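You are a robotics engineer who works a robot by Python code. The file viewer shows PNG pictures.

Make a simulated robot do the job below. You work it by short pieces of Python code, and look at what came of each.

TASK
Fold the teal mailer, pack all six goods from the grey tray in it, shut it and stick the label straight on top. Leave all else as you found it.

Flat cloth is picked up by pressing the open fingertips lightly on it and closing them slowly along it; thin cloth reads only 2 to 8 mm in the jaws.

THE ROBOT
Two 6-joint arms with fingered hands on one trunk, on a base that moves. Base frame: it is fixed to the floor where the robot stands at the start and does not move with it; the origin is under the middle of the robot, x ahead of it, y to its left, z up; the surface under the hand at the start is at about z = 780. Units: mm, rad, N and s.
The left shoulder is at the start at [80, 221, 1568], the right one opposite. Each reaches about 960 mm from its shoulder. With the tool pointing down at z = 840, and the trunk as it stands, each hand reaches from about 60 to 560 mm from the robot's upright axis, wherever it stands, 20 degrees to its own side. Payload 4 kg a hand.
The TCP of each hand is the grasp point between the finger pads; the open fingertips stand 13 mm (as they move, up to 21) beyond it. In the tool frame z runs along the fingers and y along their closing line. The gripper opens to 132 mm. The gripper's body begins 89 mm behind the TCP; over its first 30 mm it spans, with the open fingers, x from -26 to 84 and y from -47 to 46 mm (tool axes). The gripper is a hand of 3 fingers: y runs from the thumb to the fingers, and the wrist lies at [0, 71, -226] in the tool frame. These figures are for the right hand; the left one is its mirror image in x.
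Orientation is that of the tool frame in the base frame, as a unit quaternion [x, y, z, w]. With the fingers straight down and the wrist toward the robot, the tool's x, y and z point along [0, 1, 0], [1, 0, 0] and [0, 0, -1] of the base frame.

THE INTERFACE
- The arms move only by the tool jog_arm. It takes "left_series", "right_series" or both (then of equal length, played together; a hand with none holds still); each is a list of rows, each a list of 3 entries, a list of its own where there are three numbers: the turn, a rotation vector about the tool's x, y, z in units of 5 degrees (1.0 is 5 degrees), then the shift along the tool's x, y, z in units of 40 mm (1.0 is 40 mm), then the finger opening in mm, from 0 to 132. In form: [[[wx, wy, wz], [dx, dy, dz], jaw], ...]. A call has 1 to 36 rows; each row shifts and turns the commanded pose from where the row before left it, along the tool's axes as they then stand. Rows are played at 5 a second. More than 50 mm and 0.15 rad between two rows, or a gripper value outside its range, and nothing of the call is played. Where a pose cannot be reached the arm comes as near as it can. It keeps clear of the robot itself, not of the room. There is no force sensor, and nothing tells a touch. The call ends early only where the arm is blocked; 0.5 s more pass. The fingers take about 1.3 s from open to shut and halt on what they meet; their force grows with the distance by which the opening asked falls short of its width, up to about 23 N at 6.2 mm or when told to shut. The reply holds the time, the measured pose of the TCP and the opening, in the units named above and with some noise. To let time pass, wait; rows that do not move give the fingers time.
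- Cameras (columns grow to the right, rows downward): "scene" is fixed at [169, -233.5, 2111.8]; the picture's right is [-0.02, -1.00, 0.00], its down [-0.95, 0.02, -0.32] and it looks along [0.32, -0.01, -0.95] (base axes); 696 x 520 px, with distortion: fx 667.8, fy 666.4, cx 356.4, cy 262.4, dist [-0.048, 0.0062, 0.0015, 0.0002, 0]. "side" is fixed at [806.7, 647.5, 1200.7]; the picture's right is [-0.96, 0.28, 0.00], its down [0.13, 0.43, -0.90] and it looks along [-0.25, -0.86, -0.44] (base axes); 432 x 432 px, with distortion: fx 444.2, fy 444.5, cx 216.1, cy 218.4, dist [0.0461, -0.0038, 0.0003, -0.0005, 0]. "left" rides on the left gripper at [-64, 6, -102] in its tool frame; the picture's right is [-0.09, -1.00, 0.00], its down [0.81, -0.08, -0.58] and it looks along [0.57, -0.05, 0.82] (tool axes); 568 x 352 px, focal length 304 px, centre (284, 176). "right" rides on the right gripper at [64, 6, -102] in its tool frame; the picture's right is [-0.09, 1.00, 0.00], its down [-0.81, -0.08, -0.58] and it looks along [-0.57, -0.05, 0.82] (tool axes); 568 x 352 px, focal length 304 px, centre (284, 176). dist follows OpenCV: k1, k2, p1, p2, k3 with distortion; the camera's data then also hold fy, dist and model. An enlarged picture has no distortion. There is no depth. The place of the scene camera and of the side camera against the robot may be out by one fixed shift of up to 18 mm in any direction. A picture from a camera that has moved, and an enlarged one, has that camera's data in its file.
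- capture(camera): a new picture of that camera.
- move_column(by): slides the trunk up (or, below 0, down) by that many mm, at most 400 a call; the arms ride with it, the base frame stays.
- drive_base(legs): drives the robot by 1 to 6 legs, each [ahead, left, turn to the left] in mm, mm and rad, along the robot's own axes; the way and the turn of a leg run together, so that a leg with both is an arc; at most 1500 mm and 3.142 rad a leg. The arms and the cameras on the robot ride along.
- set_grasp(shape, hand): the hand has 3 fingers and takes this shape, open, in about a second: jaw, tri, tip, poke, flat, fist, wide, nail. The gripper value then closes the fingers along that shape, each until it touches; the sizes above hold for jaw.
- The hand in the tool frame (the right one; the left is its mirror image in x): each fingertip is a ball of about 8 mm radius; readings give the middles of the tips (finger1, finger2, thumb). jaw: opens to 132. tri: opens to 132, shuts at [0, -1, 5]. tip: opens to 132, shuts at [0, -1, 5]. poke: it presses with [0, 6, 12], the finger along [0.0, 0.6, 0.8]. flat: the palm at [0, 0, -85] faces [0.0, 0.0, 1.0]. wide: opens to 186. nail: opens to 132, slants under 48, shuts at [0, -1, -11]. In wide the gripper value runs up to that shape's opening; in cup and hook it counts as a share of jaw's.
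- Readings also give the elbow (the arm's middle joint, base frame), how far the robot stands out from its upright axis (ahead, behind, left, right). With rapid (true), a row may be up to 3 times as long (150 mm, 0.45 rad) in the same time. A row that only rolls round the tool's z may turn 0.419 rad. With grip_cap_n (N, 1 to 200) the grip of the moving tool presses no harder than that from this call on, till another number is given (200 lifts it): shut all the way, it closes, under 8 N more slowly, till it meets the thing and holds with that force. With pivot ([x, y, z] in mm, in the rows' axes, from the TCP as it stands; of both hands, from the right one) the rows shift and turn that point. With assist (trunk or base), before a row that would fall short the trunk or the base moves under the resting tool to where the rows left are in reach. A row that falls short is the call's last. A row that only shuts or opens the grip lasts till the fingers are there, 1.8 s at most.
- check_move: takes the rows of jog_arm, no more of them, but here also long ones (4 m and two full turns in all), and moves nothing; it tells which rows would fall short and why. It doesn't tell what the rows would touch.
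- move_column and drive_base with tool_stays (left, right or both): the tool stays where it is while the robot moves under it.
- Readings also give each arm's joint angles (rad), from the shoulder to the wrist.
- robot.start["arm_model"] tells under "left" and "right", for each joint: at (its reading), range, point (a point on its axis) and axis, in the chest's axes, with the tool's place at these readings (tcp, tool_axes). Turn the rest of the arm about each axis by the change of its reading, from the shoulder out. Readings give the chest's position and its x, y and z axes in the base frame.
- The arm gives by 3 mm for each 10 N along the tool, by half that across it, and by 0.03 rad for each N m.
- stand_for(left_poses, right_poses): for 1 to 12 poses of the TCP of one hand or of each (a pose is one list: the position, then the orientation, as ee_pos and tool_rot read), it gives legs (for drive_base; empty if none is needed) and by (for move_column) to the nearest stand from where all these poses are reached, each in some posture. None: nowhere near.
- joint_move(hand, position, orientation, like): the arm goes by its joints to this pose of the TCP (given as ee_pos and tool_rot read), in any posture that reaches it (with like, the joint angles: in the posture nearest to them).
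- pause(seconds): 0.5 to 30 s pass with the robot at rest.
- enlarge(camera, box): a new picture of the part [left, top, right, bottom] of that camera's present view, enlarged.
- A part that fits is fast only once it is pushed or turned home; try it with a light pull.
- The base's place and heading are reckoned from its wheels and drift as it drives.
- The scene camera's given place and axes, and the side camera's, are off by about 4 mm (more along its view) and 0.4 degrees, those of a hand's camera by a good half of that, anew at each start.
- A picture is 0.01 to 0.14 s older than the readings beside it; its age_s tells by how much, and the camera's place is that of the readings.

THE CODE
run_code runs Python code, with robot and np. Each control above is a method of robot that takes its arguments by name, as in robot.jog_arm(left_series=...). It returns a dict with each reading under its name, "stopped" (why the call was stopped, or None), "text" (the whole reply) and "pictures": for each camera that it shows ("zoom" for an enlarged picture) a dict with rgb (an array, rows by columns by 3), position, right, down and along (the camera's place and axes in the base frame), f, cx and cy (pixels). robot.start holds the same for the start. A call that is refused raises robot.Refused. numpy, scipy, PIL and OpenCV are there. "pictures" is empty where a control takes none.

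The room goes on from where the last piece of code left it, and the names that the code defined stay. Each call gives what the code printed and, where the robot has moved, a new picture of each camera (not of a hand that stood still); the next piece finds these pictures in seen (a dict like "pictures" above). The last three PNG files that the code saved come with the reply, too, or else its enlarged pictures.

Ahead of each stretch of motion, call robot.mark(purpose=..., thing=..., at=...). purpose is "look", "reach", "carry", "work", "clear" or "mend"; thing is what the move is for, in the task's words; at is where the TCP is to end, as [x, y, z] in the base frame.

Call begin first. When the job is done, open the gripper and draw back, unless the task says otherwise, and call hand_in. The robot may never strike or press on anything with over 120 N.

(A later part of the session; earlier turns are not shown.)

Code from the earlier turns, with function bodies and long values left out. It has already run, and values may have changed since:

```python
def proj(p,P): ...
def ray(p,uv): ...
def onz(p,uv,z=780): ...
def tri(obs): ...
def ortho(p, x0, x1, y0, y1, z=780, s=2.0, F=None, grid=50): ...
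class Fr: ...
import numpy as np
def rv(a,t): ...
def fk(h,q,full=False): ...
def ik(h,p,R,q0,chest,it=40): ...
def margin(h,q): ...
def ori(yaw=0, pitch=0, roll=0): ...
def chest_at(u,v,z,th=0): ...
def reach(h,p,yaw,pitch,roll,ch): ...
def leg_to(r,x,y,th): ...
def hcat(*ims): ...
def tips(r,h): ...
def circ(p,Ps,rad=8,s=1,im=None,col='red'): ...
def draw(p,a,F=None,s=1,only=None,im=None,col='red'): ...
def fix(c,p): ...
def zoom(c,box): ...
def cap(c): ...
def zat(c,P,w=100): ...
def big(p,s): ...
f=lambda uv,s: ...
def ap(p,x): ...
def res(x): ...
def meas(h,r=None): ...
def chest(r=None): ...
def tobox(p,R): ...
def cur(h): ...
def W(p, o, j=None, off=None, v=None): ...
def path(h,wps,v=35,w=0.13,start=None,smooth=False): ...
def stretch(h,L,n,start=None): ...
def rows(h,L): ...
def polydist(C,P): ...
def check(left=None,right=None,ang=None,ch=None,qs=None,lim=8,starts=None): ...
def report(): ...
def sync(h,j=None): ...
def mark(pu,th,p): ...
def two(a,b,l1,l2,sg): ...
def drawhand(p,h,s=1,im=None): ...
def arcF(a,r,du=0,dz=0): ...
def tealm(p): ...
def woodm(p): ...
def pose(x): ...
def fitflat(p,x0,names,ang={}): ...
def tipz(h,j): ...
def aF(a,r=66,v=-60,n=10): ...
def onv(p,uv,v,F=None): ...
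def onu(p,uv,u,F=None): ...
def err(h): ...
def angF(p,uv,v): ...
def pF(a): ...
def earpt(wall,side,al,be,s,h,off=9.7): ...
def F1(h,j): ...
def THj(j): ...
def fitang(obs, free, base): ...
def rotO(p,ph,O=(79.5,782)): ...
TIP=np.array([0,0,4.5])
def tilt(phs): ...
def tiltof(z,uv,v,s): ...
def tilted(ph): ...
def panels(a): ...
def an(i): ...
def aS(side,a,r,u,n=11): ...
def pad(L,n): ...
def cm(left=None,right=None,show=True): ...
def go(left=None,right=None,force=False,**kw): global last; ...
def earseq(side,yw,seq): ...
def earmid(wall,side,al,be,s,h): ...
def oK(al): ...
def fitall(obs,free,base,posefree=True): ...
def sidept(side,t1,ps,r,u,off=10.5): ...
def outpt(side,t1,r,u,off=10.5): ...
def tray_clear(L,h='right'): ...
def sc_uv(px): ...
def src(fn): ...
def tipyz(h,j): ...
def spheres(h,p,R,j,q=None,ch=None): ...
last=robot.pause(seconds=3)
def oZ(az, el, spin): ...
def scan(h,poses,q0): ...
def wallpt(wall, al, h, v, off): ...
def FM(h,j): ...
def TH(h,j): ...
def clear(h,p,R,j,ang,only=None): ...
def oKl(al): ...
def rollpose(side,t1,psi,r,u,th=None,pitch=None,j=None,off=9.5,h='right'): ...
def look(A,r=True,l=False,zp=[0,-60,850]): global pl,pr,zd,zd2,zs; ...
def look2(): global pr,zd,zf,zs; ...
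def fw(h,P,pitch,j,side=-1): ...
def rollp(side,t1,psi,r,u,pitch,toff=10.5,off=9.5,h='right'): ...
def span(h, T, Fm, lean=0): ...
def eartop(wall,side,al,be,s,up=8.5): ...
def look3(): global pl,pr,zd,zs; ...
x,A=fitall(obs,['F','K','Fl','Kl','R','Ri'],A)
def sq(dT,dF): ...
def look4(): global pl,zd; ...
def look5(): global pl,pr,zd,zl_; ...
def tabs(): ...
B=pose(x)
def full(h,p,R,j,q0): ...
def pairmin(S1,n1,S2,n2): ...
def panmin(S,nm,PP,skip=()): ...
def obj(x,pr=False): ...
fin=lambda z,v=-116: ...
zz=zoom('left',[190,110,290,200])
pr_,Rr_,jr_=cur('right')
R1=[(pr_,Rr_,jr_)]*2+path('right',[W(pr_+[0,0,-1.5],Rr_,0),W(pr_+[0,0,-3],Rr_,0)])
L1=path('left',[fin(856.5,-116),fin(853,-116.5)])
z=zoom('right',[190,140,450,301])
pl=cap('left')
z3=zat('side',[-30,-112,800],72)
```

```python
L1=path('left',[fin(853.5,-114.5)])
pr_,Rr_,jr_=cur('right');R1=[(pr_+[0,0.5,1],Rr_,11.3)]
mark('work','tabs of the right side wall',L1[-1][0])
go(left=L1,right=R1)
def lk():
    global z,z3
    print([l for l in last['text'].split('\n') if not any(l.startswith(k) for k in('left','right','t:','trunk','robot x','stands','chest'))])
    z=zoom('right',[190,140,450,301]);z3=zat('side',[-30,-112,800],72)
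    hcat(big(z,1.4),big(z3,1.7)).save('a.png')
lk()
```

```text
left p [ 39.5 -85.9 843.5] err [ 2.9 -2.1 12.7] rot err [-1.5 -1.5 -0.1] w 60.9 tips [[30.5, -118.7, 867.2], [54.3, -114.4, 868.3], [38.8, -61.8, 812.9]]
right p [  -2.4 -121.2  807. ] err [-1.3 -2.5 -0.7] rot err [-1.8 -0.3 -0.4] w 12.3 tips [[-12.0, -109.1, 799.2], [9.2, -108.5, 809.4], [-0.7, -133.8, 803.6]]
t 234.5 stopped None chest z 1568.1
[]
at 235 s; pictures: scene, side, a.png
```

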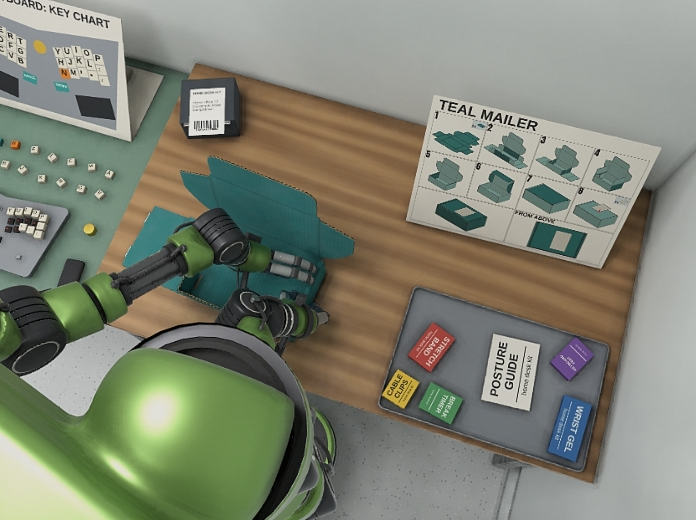

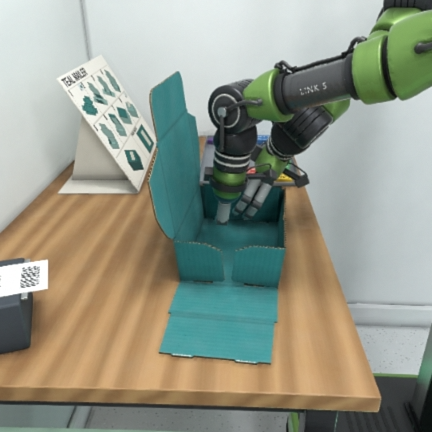

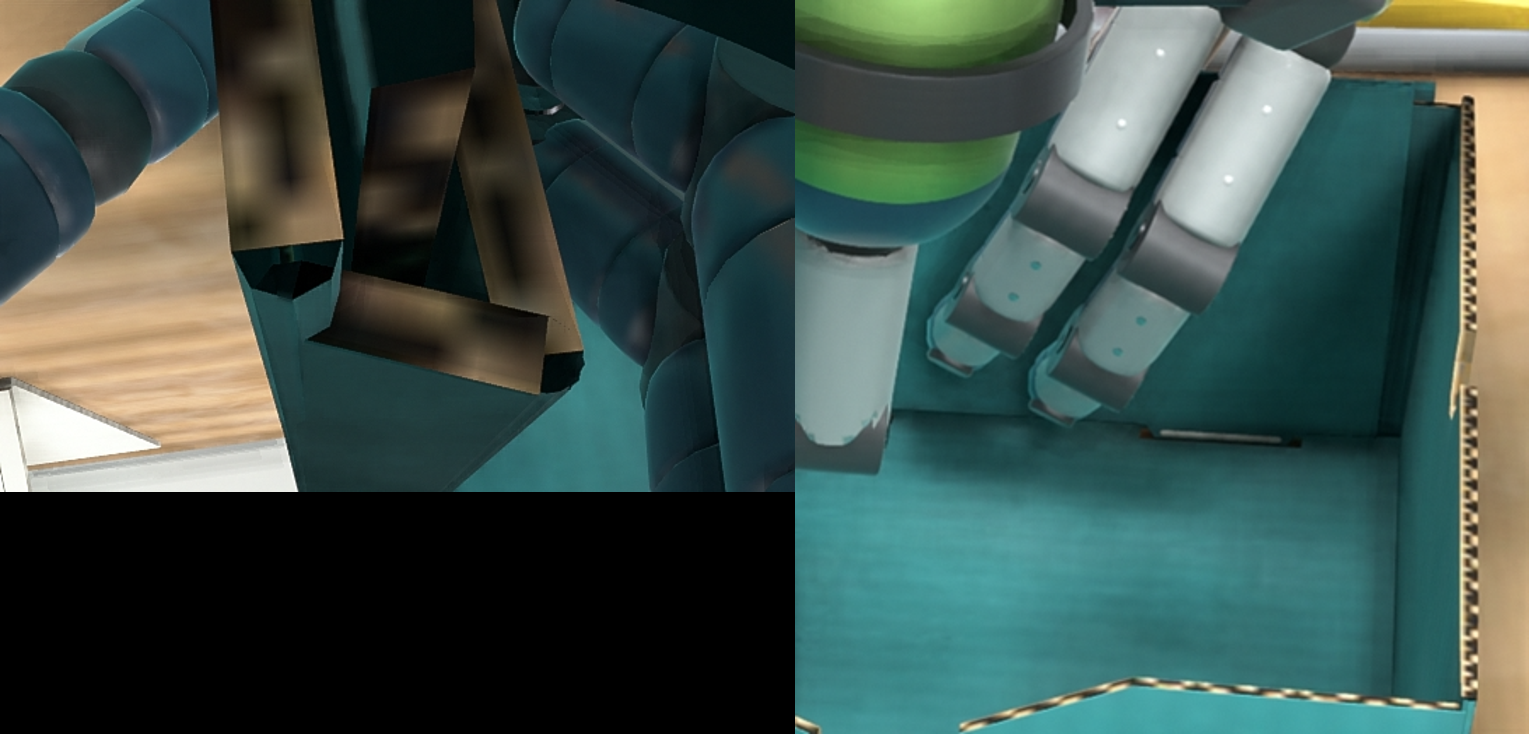

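```python
A.update(K=82,F=82)
p,R,j=cur('right');P=p+R@TIP
ro=np.array([1,1.3,-2.8])
def rtop(z,v=-118.5,u=-20): return W(np.array([u,v,z])-ro,(90,40,-3),58,FM('right',58))
wp=[W(P+[0,0,1],(90,6,-27),22,TIP),W(P+[-10,0,24],(90,7,-23),30,TIP),W([-18,-122,858],(90,12,-15),38,TIP),W([-20,-134,870],(90,26,-7),50,TIP),rtop(882,-115),rtop(875)]
R1=path('right',wp,w=0.13)
for p_,R_,j_ in R1: print((p_+R_@FM('right',j_)).round(0),(p_+R_@TH('right',j_)).round(0),round(j_))
check(right=R1,ang={k:A[k] for k in('F','K','lid','R','Ri','Fl','Kl')}|dict(Fr=90,Kr=90),lim=6)
mark('reach','top of the right side wall',R1[-1][0])
go(right=R1[:2])
z3=zat('side',[-30,-112,800],72);z=zat('right',[-77,-117,860],300)
hcat(big(z,1.4),big(z3,1.7)).save('a.png')
```

```text
[  0. -99. 806.] [   2. -138.  803.] 22
[-10. -95. 830.] [  -8. -142.  825.] 30
[-15. -95. 846.] [ -12. -146.  839.] 34
[-19. -95. 863.] [ -16. -149.  852.] 38
[-20. -98. 870.] [ -17. -155.  854.] 42
[ -21. -101.  877.] [ -17. -160.  854.] 46
[ -22. -104.  884.] [ -18. -165.  855.] 50
[ -21. -110.  884.] [ -18. -170.  846.] 54
[ -21. -116.  885.] [ -18. -174.  837.] 58
[ -21. -120.  878.] [ -18. -178.  830.] 58
rows 10 margins {'left': (np.float64(0.91), 'j6', 0), 'right': (np.float64(0.54), 'j6', 3)} max dq {'left': np.float64(0.08), 'right': np.float64(0.17)}
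   right/f1tip/Ri (5.2, 0); right/f2tip/Ri (5.2, 0); hands ((12.7), 'f1m', 'f2d', 4)
left p [ 40.1 -85.9 844.8] err [ 3.5 -2.1 14. ] rot err [-1.5 -1.4  0. ] w 59.8 tips [[31.6, -119.1, 867.2], [54.7, -113.1, 869.3], [39.3, -61.8, 814.2]]
right p [ -12.  -121.7  828.6] err [-1.3 -3.  -3.3] rot err [-1.6 -0.3 -0.3] w 30.4 tips [[-21.5, -98.9, 820.8], [0.1, -97.8, 830.2], [-9.8, -145.2, 823.1]]
t 235.6 stopped None chest z 1568.2
at 236 s; pictures: scene, right, side, a.png
```

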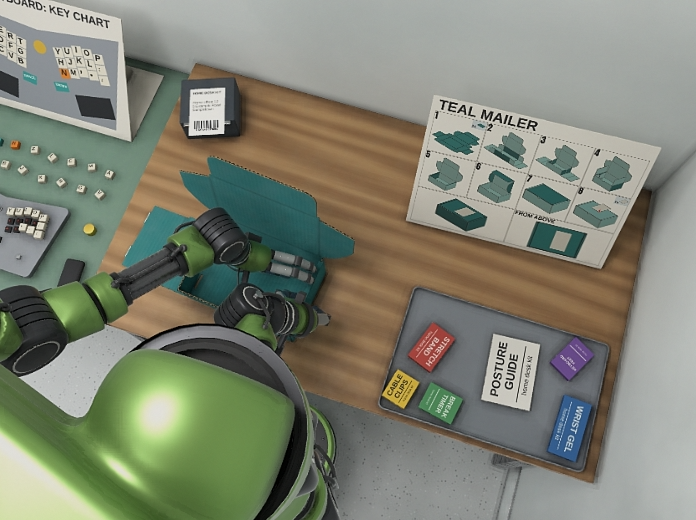

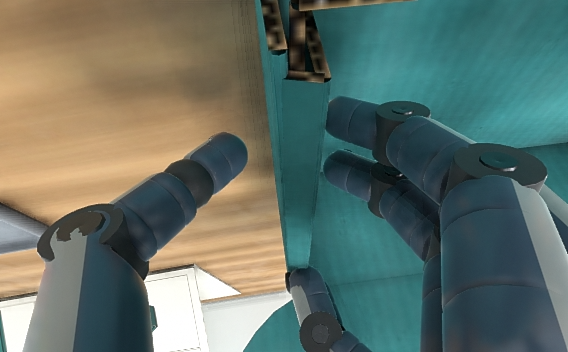

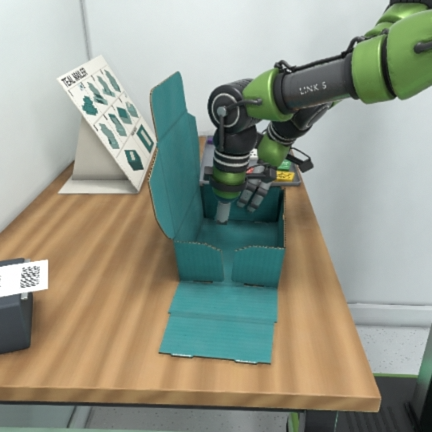

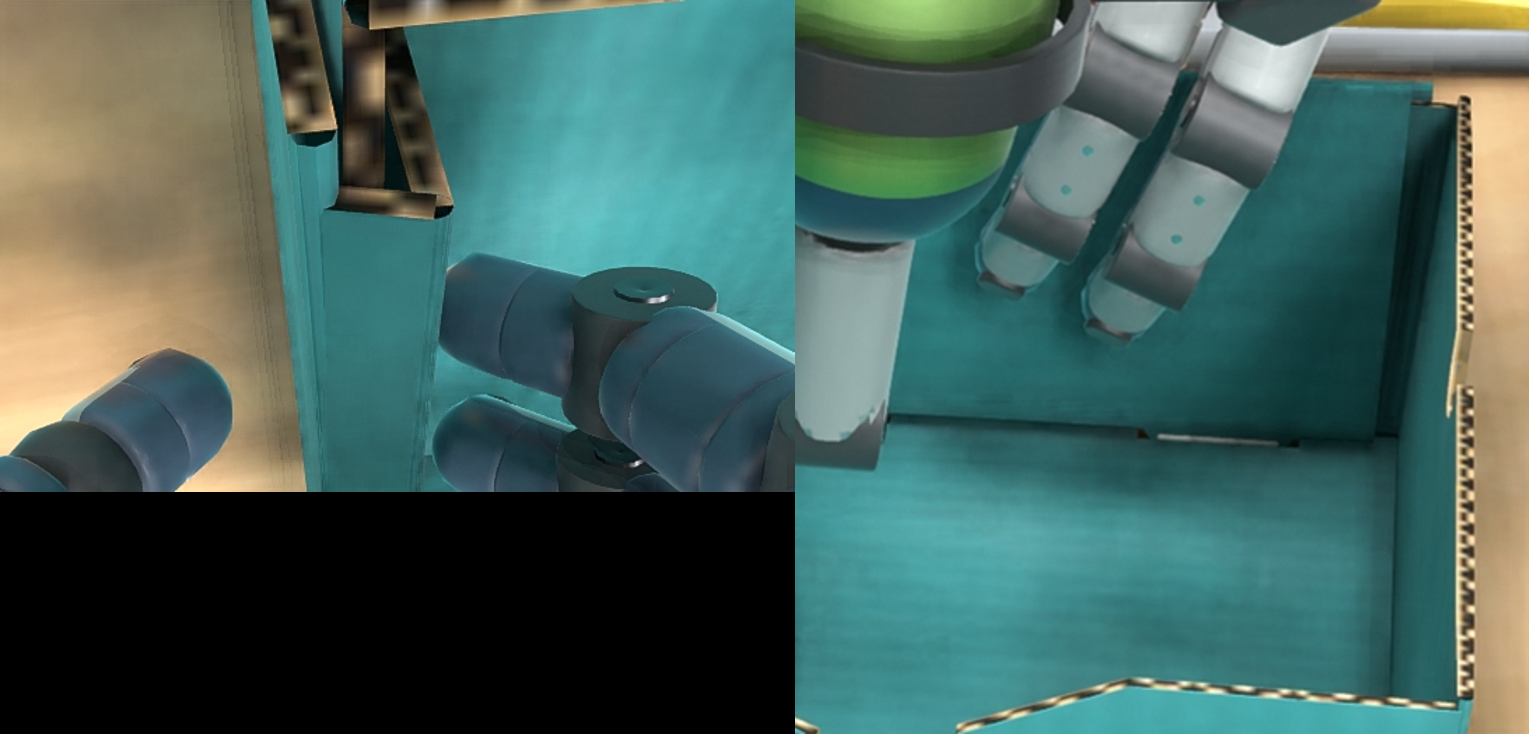

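```python
wp=[W([-18,-122,858],(90,12,-15),38,TIP),W([-19,-134,870],(90,26,-7),50,TIP),rtop(882,-115,-16),rtop(873,-118,-15),rtop(866,-118.5,-15),rtop(861,-118.5,-15),rtop(858.5,-118.5,-15)]
R1=path('right',wp,w=0.13)
check(right=R1,lim=6)
mark('work','tabs of the right side wall',R1[-1][0])
go(right=R1)
z3=zat('side',[-30,-112,800],72);pr=cap('right')
hcat(big(pr,1.4),big(z3,1.7)).save('a.png')
zd=zat('side',[0,115,830],130);zs=zat('scene',[0,0,850],200);zd2=zat('side',[0,170,790],200);x,_=fitflat(zd2,[0,-2,0],['L','Li']);print(x)
A.update(lid=0,Kl=85,Fl=88)
hcat(draw(zd,A,F=pose(x),s=1.7),draw(zs,A,F=pose(x),s=1.25)).save('b.png')
```

```text
rows 11 margins {'left': (np.float64(0.91), 'j6', 0), 'right': (np.float64(0.54), 'j6', 1)} max dq {'left': np.float64(0.08), 'right': np.float64(0.17)}
   hands ((12.4), 'f1m', 'f2d', 2)
left p [ 41.4 -86.8 845.3] err [ 4.8 -3.  14.5] rot err [-1.4 -1.3  0.3] w 59.8 tips [[33.1, -119.2, 867.3], [56.0, -115.3, 870.7], [40.5, -62.7, 814.8]]
right p [ -15.4 -156.5  844.2] err [-0.4 -5.1  2.8] rot err [-0.7 -0.5 -0.2] w 61.7 tips [[-28.1, -121.0, 866.3], [-4.7, -121.7, 867.0], [-13.5, -183.0, 817.8]]
t 238.4 stopped None chest z 1568.0
[ 2.1  -2.96 -0.56]
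at 238 s; pictures: scene, right, side, a.png, b.png
```

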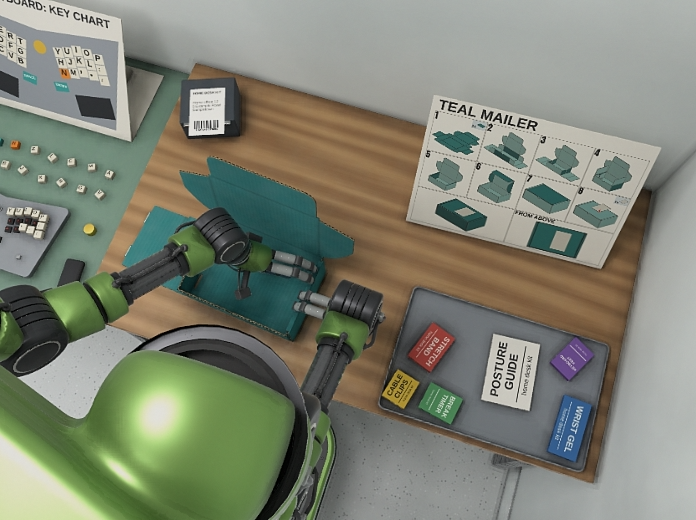

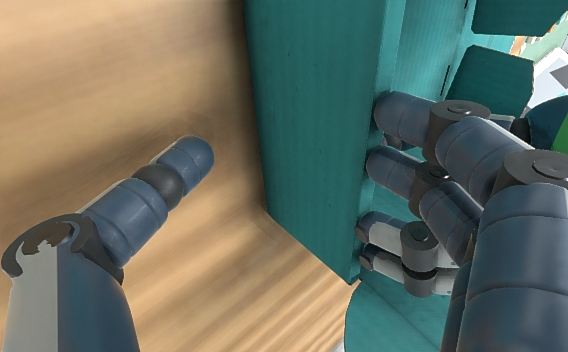

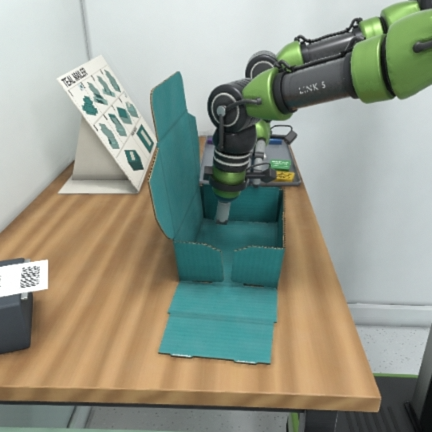

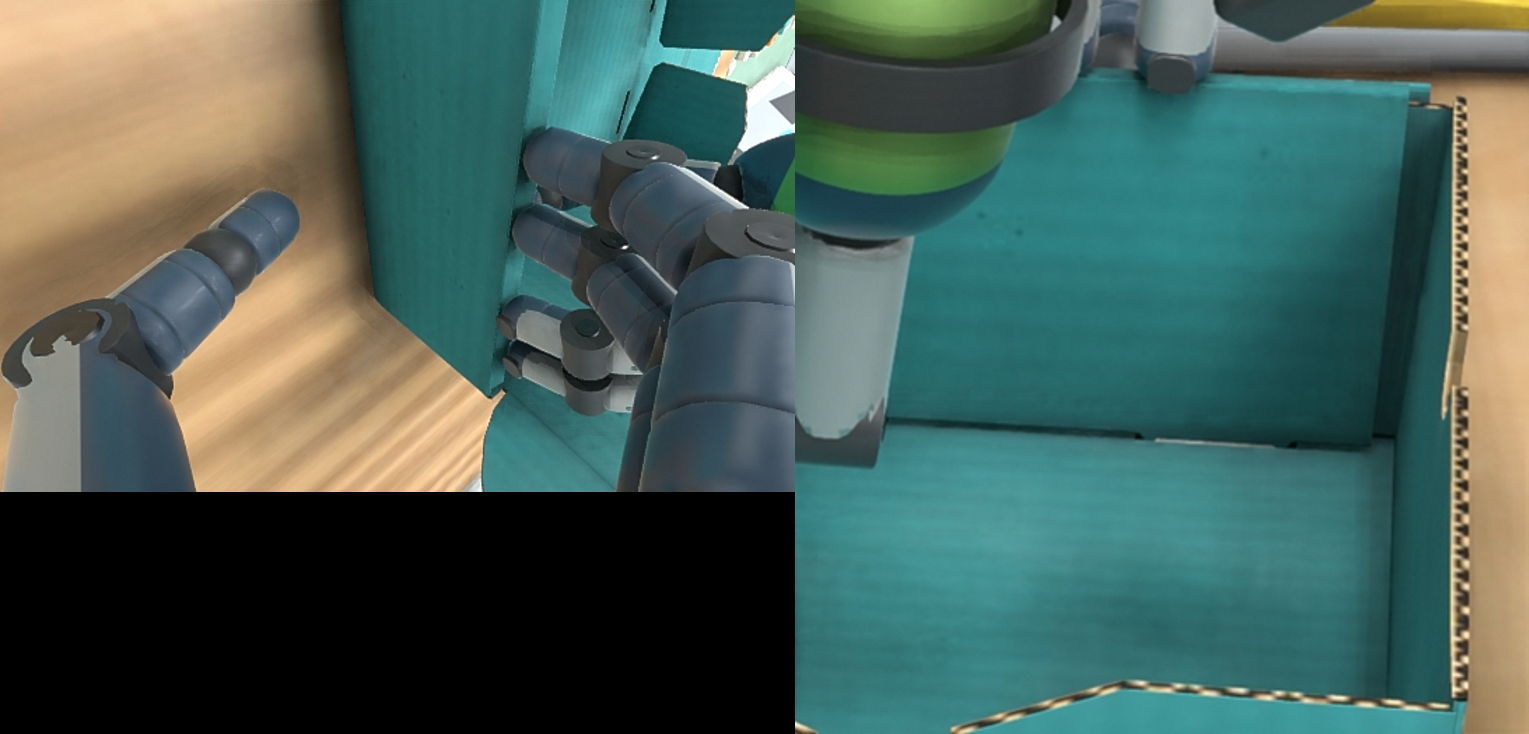

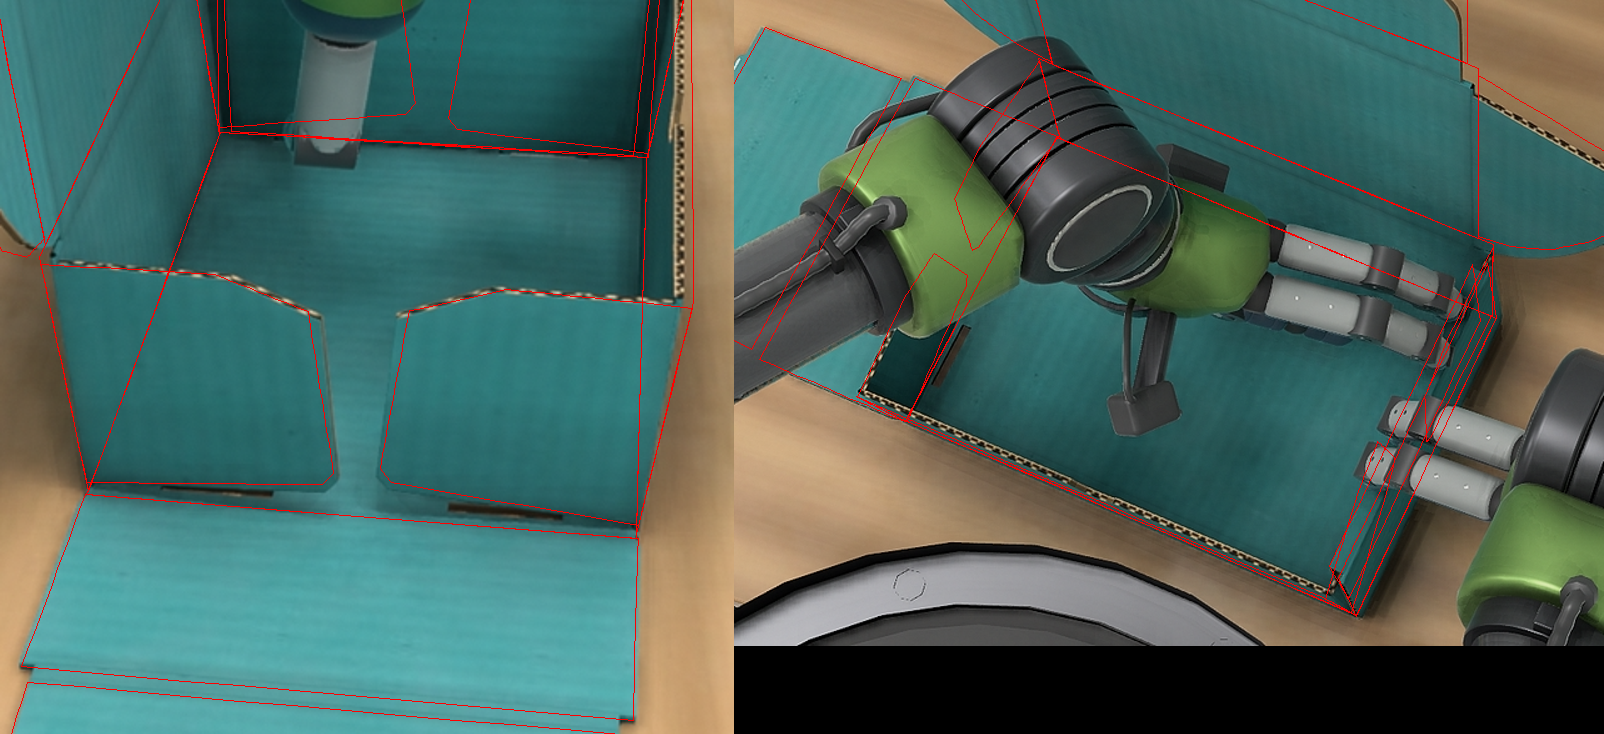

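```python
B=pose(x)
obs=[(zd,f((322,318),1.7),'Kl',3),(zd,f((235,278),1.7),'Kl',4),(zd,f((399,316),1.7),'Fl',3),(zd,f((498,290),1.7),'Fl',4),(zd,f((683,303),1.7),'F',2),(zd,f((52,260),1.7),'K',2),(zs,f((859-734,391),1.25),'F',2),(zs,f((1333-734,593),1.25),'F',1),(zs,f((1495-734,254),1.25),'K',1)]
_,A=fitall(obs,['F','K','Fl','Kl'],A,posefree=False);A['Kl']=87;A['Fl']=88
to=np.array([1.2,0,5.]);fo=np.array([0,0,2.5])
T0=eartop('K',1,A['K'],A['Kl'],38,up=9.3);F0=wallpt('F',A['F'],64,102,9.7);print(T0,F0)
p,R,j=cur('left')
wp=[W(p+[0,3,16],R,60),W([26,-50,880],(-86,40,6),62),W([4,15,902],(-108,27,6),76),W([-16,70,910],(-142,10,4),104),W([-26,102,898],(-172,-5,1),134),sq([0,0,16],[-10,0,19]),sq([0,0,6],[-7,0,6])]
L1=path('left',wp,w=0.14)
for p_,R_,j_ in L1[-6:]: print((p_+R_@FM('left',j_)).round(0),(p_+R_@TH('left',j_)).round(0),round(j_))
check(left=L1,ang=A,lim=8)
mark('reach','front and back walls of the teal mailer',L1[-1][0])
go(left=L1)
pl=cap('left');zd=zat('side',[30,115,860],90);zs=zat('scene',[30,115,860],90)
hcat(circ(zd,tips(last,'left'),8.3,1.6,draw(zd,A,s=1.6)),circ(zs,tips(last,'left'),8.3,1.25,draw(zs,A,s=1.25))).save('a.png')
z1=zat('left',[0,-112,785],130);hcat(circ(pl,tips(last,'left'),8.3,1.5,draw(pl,A,s=1.5)),big(z1,1.3)).save('b.png')
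```

```text
[ 0. -0.  0.] {'F': 84.2, 'K': 85.2, 'Fl': 88.1, 'Kl': 86.7} res [ 0.4 -0.1 -1.1 -0.1  0.2 -0.1 -0.5  0.2  0.  -1.5  0.7 -1.4 -0.2 -0.2
 -2.4 -0.4 -2.7 -1.1]
[ 48.64807724 119.48876634 868.14192516] [-95.66596936 102.         844.67975299]
[-80.  54. 905.] [ 40. 111. 896.] 116
[-87.  65. 899.] [ 44. 113. 897.] 122
[-94.  78. 893.] [ 47. 113. 899.] 128
[-100.   91.  888.] [ 49. 113. 901.] 134
[-106.  102.  861.] [ 47. 119. 879.] 138
[-103.  102.  848.] [ 47. 119. 869.] 135
rows 19 margins {'left': (np.float64(0.58), 'j6', 6), 'right': (np.float64(0.78), 'j6', 0)} max dq {'left': np.float64(0.1), 'right': np.float64(0.04)}
   left/f1tip/Kr (6.4, 0); left/f1tip/R (3.0, 0); left/f2tip/R (7.7, 0); left/f1tip/Ri (-0.6, 0); left/f2tip/Ri (3.4, 0); hands ((17.5), 'f1tip', 'f2tip', 0); left/f2tip/F (5.8, 18); left/f1d/F (6.9, 18); left/f2d/F (4.1, 18); left/f1d/Fl (7.5, 18); left/thtip/Kl (2.8, 18)
left p [-28.4 110.1 864.4] err [ 0.1 -0.5  2.8] rot err [-0.1 -0.9 -0. ] w 136.5 tips [[-103.1, 113.8, 848.0], [-101.2, 88.9, 849.0], [47.4, 118.9, 873.2]]
right p [ -15.2 -149.5  848. ] err [ 0.4 -1.   6.6] rot err [-0.4 -0.4 -0.1] w 57.7 tips [[-28.6, -118.0, 866.9], [-4.4, -118.1, 868.8], [-13.0, -175.9, 821.4]]
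t 243.7 stopped None chest z 1567.9
at 244 s; pictures: scene, right, left, side, a.png, b.png
```

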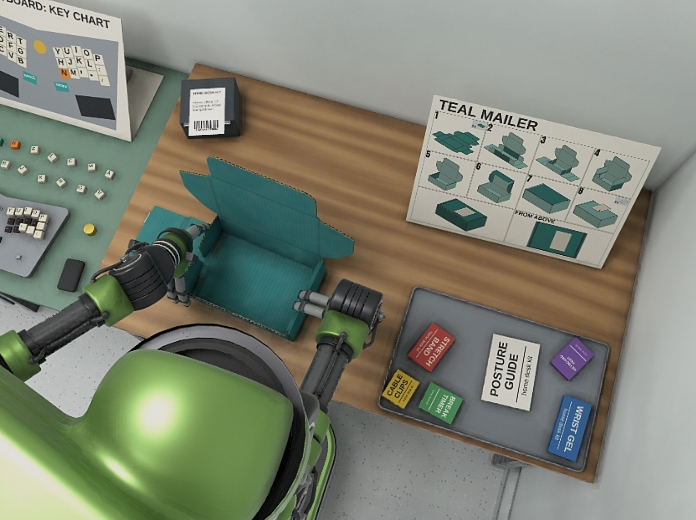

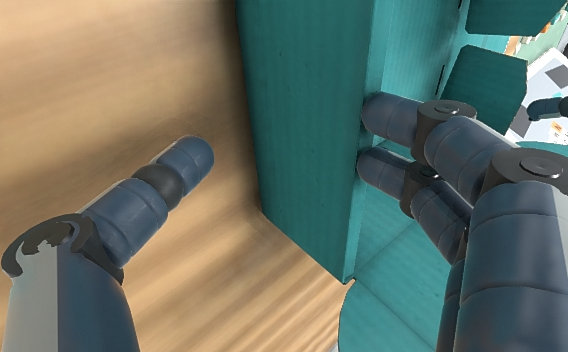

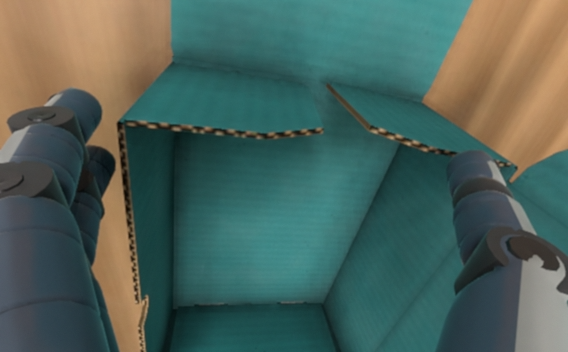

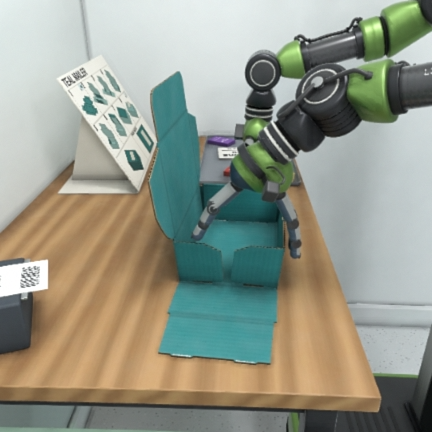

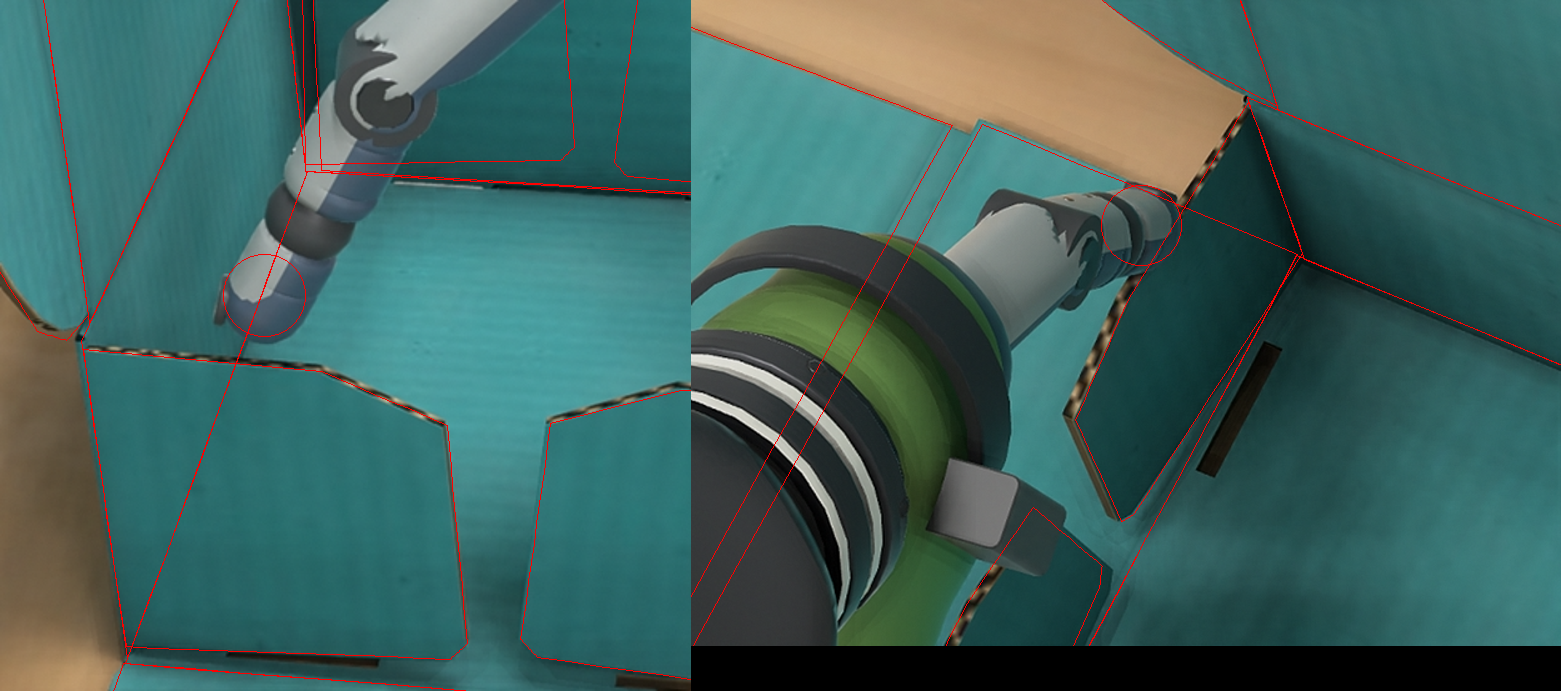

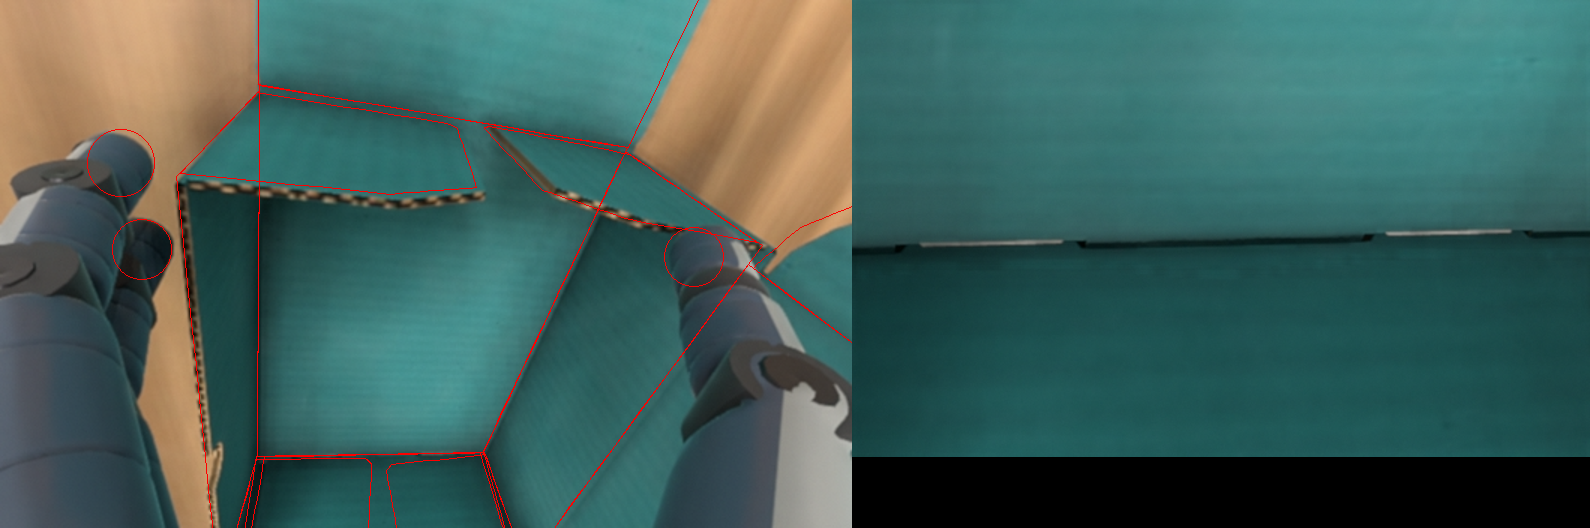

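```python
to=np.array([0.3,-0.5,4.2]);fo=np.array([0.3,-0.5,1.5])
wp=[sq([0,0,0],[-6,0,1]),sq([0,0,-4],[-5,0,-1]),sq([-1.5,0,-7],[-3,0,-2]),sq([-4,0,-8.5],[2,0,-2]),sq([-6,0,-9],[7,0,-2])]
L1=path('left',wp,w=0.14)
mark('work','front and back walls of the teal mailer',L1[-1][0])
go(left=L1,grip_cap_n=10)
print([l for l in last['text'].split('\n') if not any(l.startswith(k) for k in('left','right','t:','trunk','robot x','stands','chest'))])
A.update(K=90,F=90)
zd=zat('side',[0,115,830],130);z1=zat('left',[0,-112,785],130)
hcat(draw(zd,A,s=1.6),big(z1,1.6)).save('a.png')
```

```text
left p [-21.7 110.  859. ] err [ 2.6 -1.1  6.3] rot err [ 0.2 -2.  -0.1] w 123.2 tips [[-84.8, 113.6, 842.0], [-84.4, 90.2, 842.9], [42.0, 117.9, 862.0]]
right p [ -15.2 -149.6  848.1] err [ 0.4 -1.1  6.7] rot err [-0.4 -0.5 -0.2] w 57.4 tips [[-28.5, -118.1, 867.0], [-4.3, -118.2, 868.9], [-13.0, -176.0, 821.5]]
t 245.3 stopped None chest z 1567.1
[]
at 245 s; pictures: scene, left, side, a.png
```

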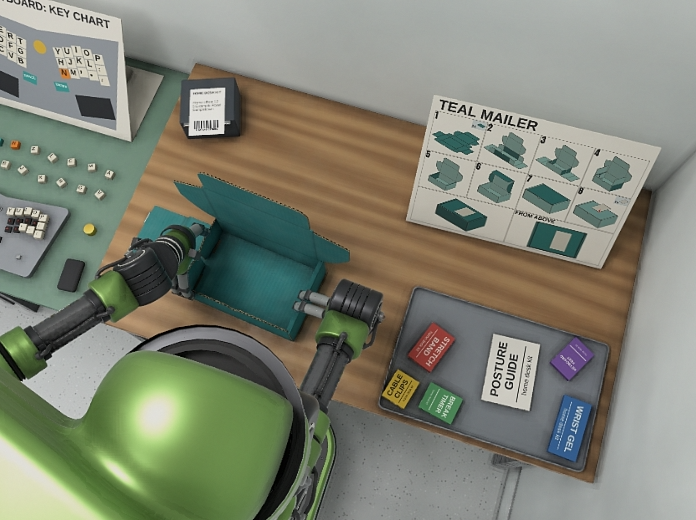

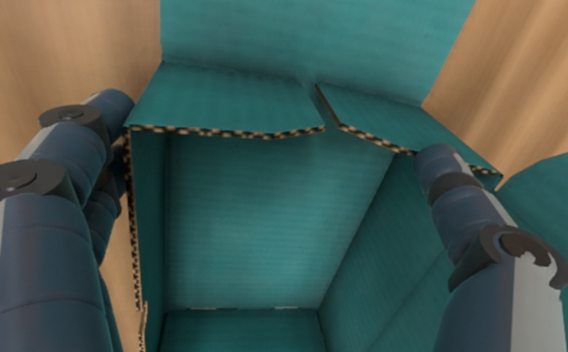

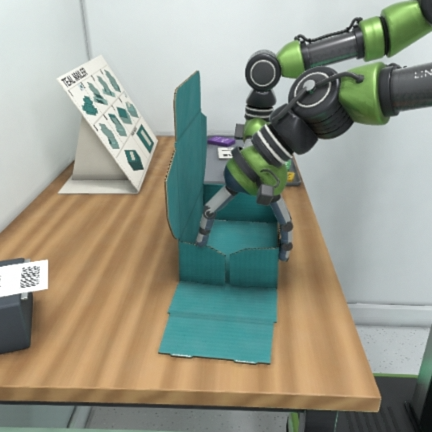

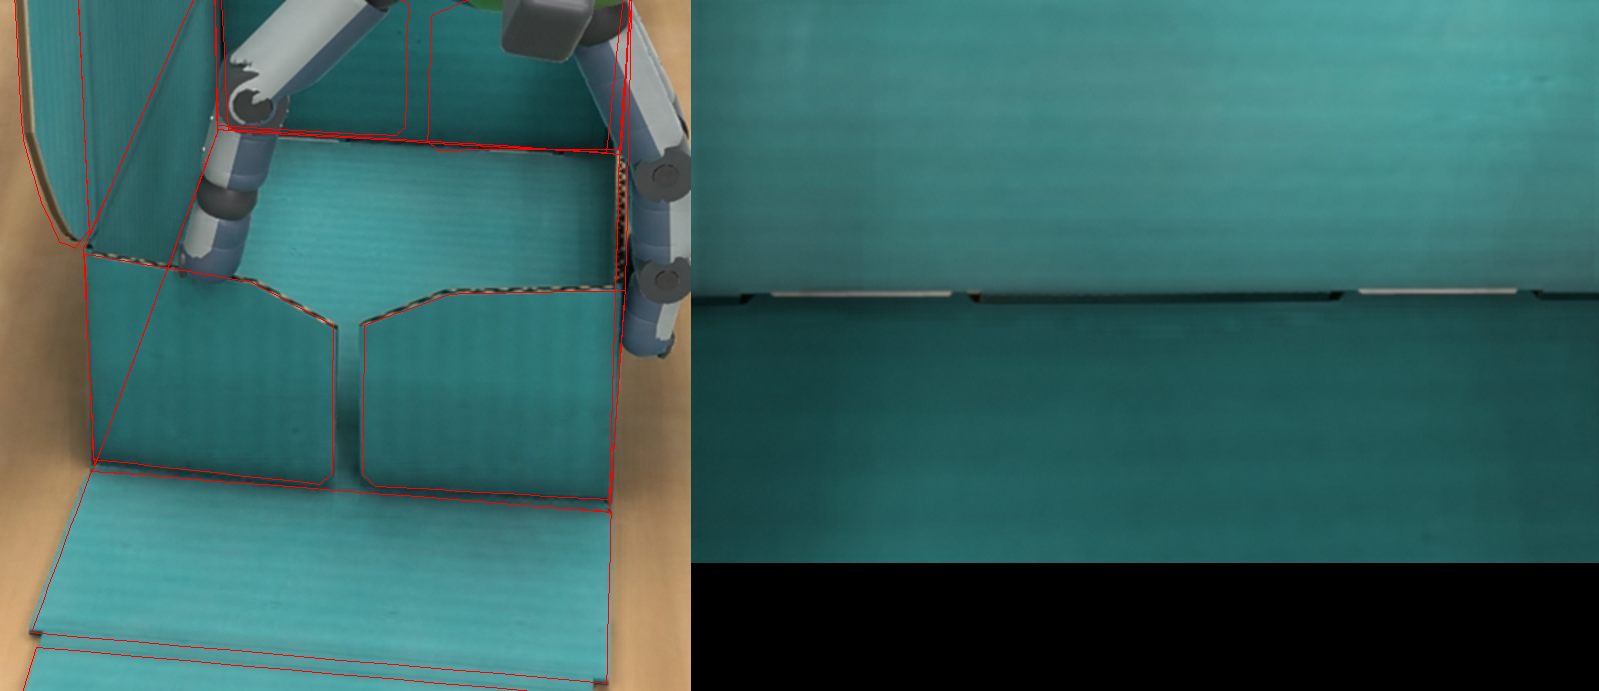

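```python
z1=zat('left',[-42,-112,783],60);z2=zat('left',[42,-112,783],60);z3=zat('side',[-42,-112,783],40);z4=zat('scene',[-42,-110,783],60)
hcat(big(z1,1.4),big(z2,1.4)).save('a.png');hcat(big(z3,1.7),big(z4,1.2)).save('b.png')
z5=zat('scene',[-78,-117,860],60);z6=zat('right',[78,-117,860],95);hcat(big(z5,1.2),big(z6,1.3)).save('c.png')
```

```text
at 245 s; pictures: a.png, b.png, c.png
```

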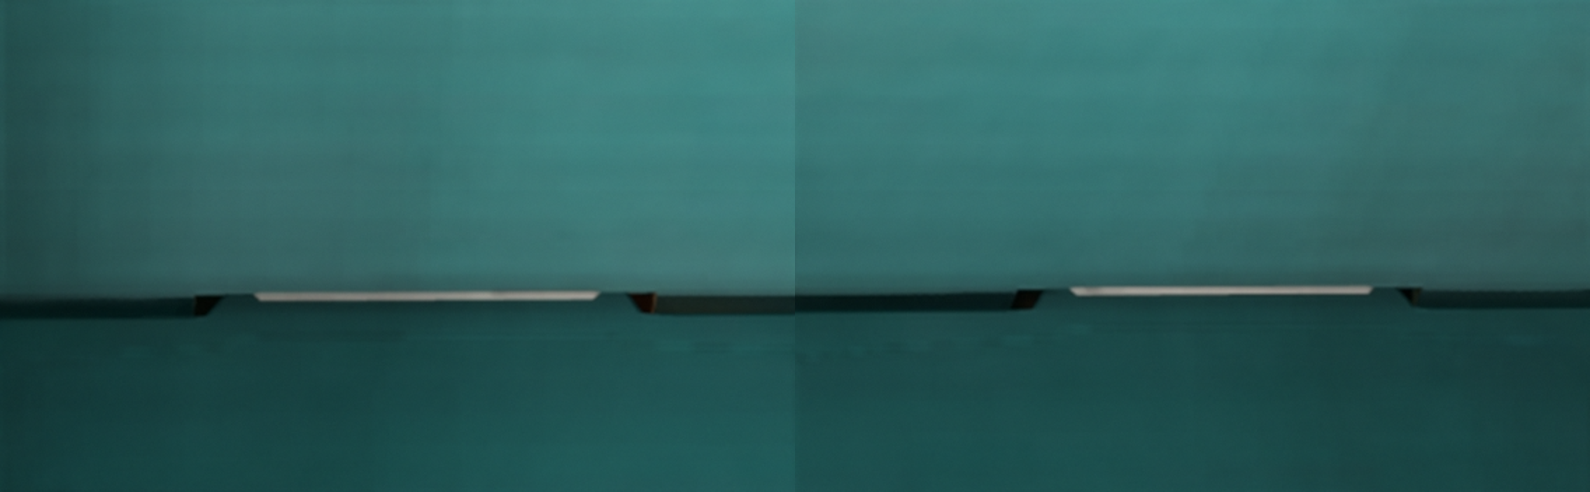

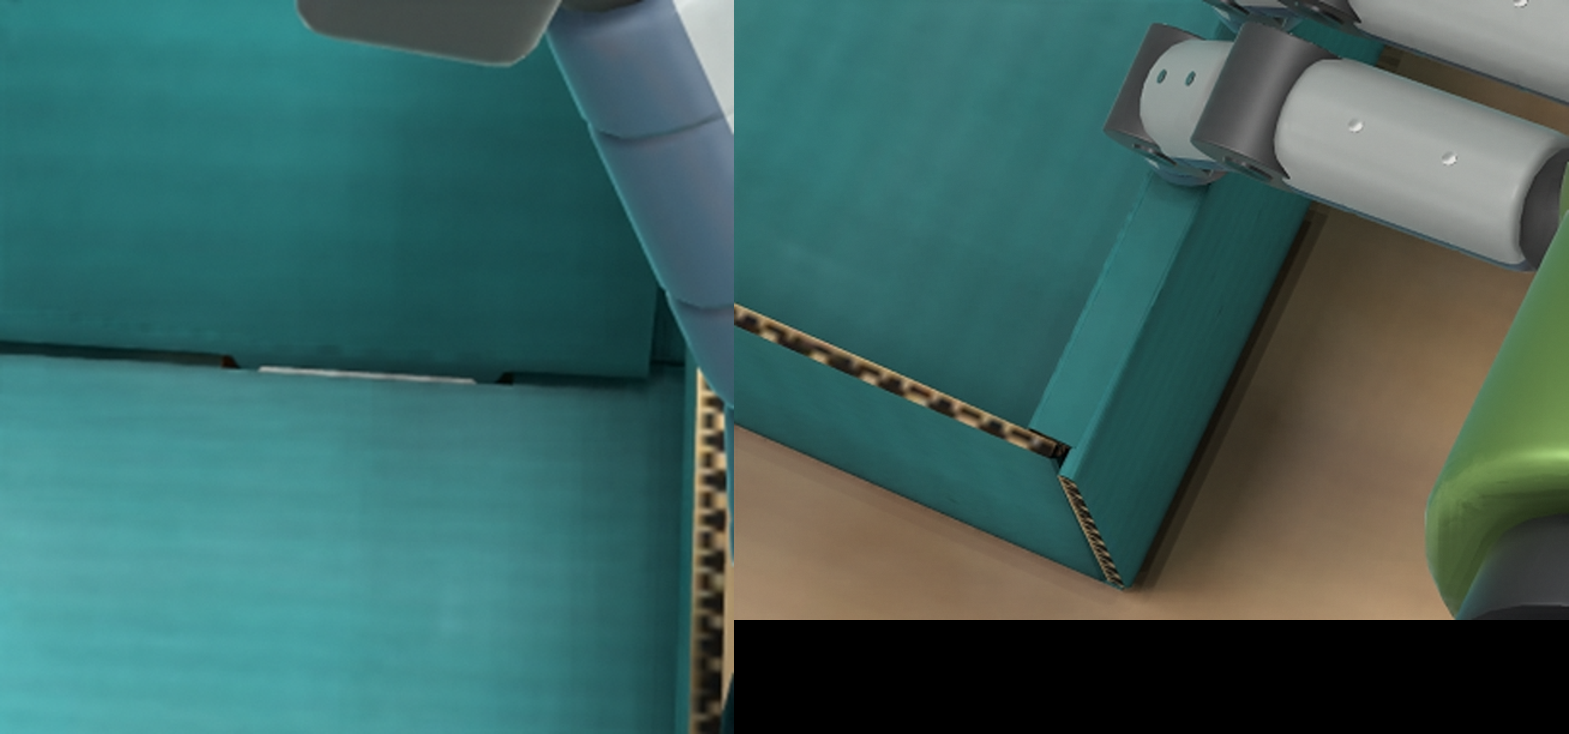

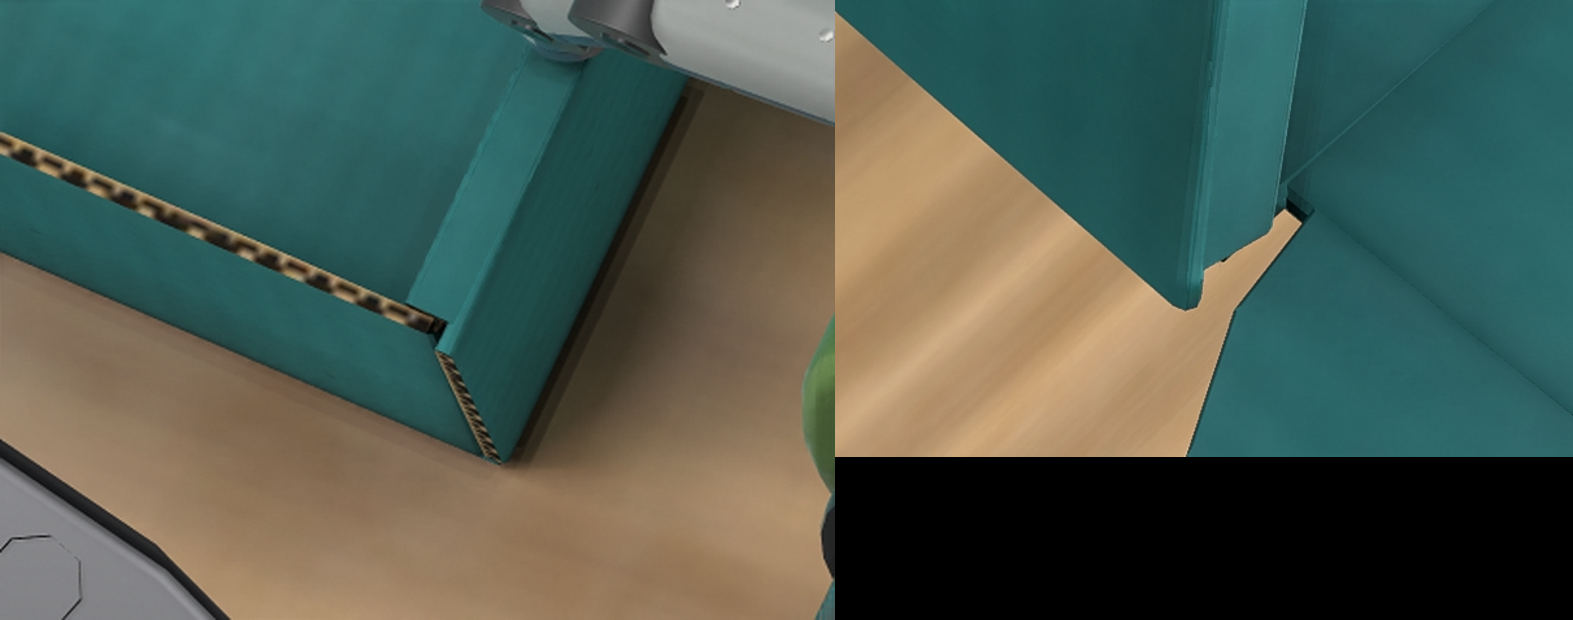

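```python
for uv in((1203,270),(1272,232),(1186,310),(1170,302)):
    print(uv,onu(z6,f((uv[0]-835,uv[1]),1.3),77 if uv[1]<290 else 80).round(2))
z7=zoom('right',[325,255,375,290]);big(z7,2.2).save('a.png')
print(B.inv(z6['position']))
```

```text
(1203, 270) [  77.   -120.58  862.12]
(1272, 232) [  77.   -114.02  863.43]
(1186, 310) [  80.   -122.56  862.41]
(1170, 302) [  80.   -122.95  861.12]
[ -84.12788325 -210.59716271  926.4       ]
at 245 s; pictures: a.png
```

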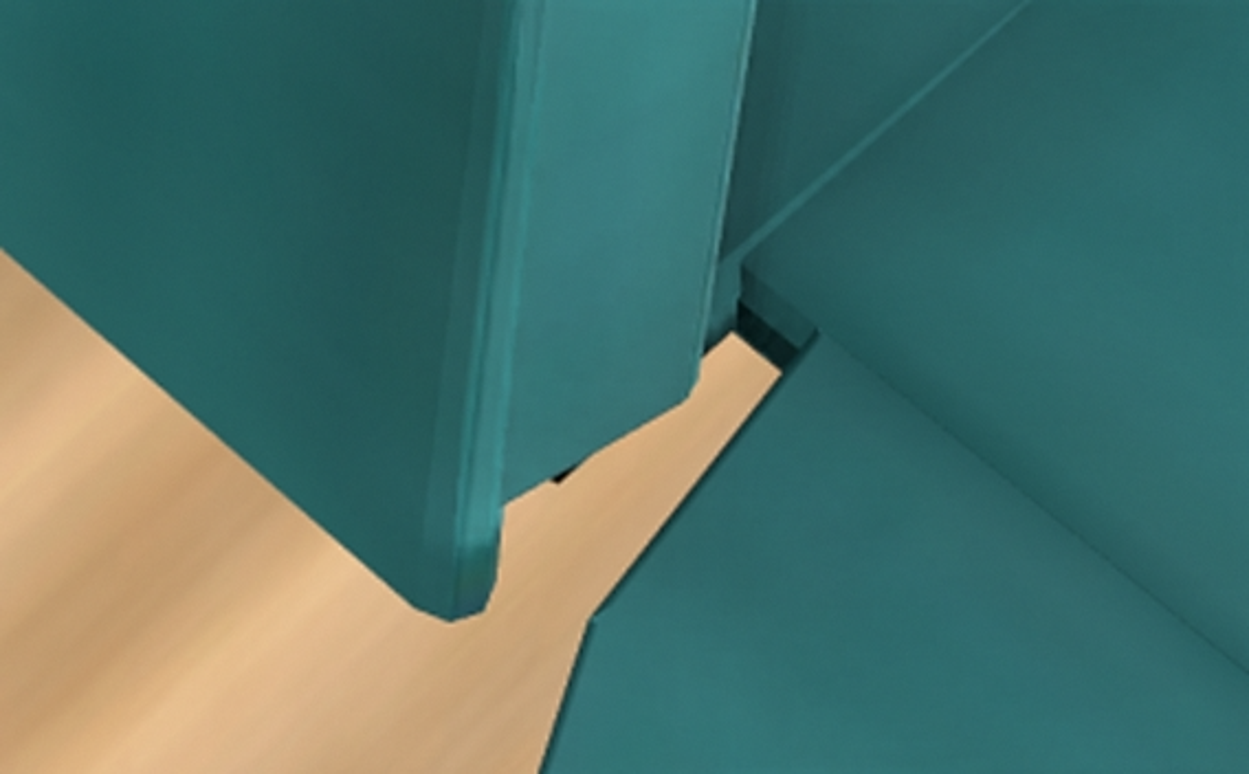

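```python
p,R,j=cur('right');Fc=p+R@FM('right',j);print(Fc)
def rt(u,v,z,pt): return W([u,v,z],(90,pt,0),58,FM('right',58))
wp=[rt(-14,Fc[1]+0.5,867,37),rt(-12,-114,869,33),rt(-12,-113,865,30),rt(-12,-113,859.5,30),rt(-12,-113,855,30)]
R1=path('right',wp)
check(right=R1,lim=6)
mark('work','tabs of the right side wall',R1[-1][0])
go(right=R1)
def lk2():
    print([l for l in last['text'].split('\n') if not any(l.startswith(k) for k in('left','right','t:','trunk','robot x','stands','chest'))])
    z1=zat('left',[0,-112,783],130);z6=zat('right',[40,-117,860],200)
    hcat(big(z1,1.6),big(z6,1.2)).save('a.png')
lk2()
```

```text
[ -16.95717775 -117.01132305  861.3       ]
rows 5 margins {'left': (np.float64(0.79), 'j7', 4), 'right': (np.float64(0.62), 'j6', 2)} max dq {'left': np.float64(0.05), 'right': np.float64(0.09)}
   hands ((180.0), 'blk', 'f1d', 2)
left p [-22.1 109.5 857.6] err [ 2.2 -1.6  4.9] rot err [ 0.1 -1.9 -0. ] w 114.7 tips [[-85.1, 113.7, 843.2], [-83.0, 88.6, 842.4], [42.9, 118.3, 861.7]]
right p [ -11.8 -150.8  849.6] err [ 0.2 -3.3  8.8] rot err [ 0.5 -0.7 -0.3] w 58.2 tips [[-24.0, -117.6, 864.2], [0.3, -115.0, 865.1], [-11.3, -181.1, 827.5]]
t 247.0 stopped None chest z 1566.8
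[]
at 247 s; pictures: scene, right, left, side, a.png
```

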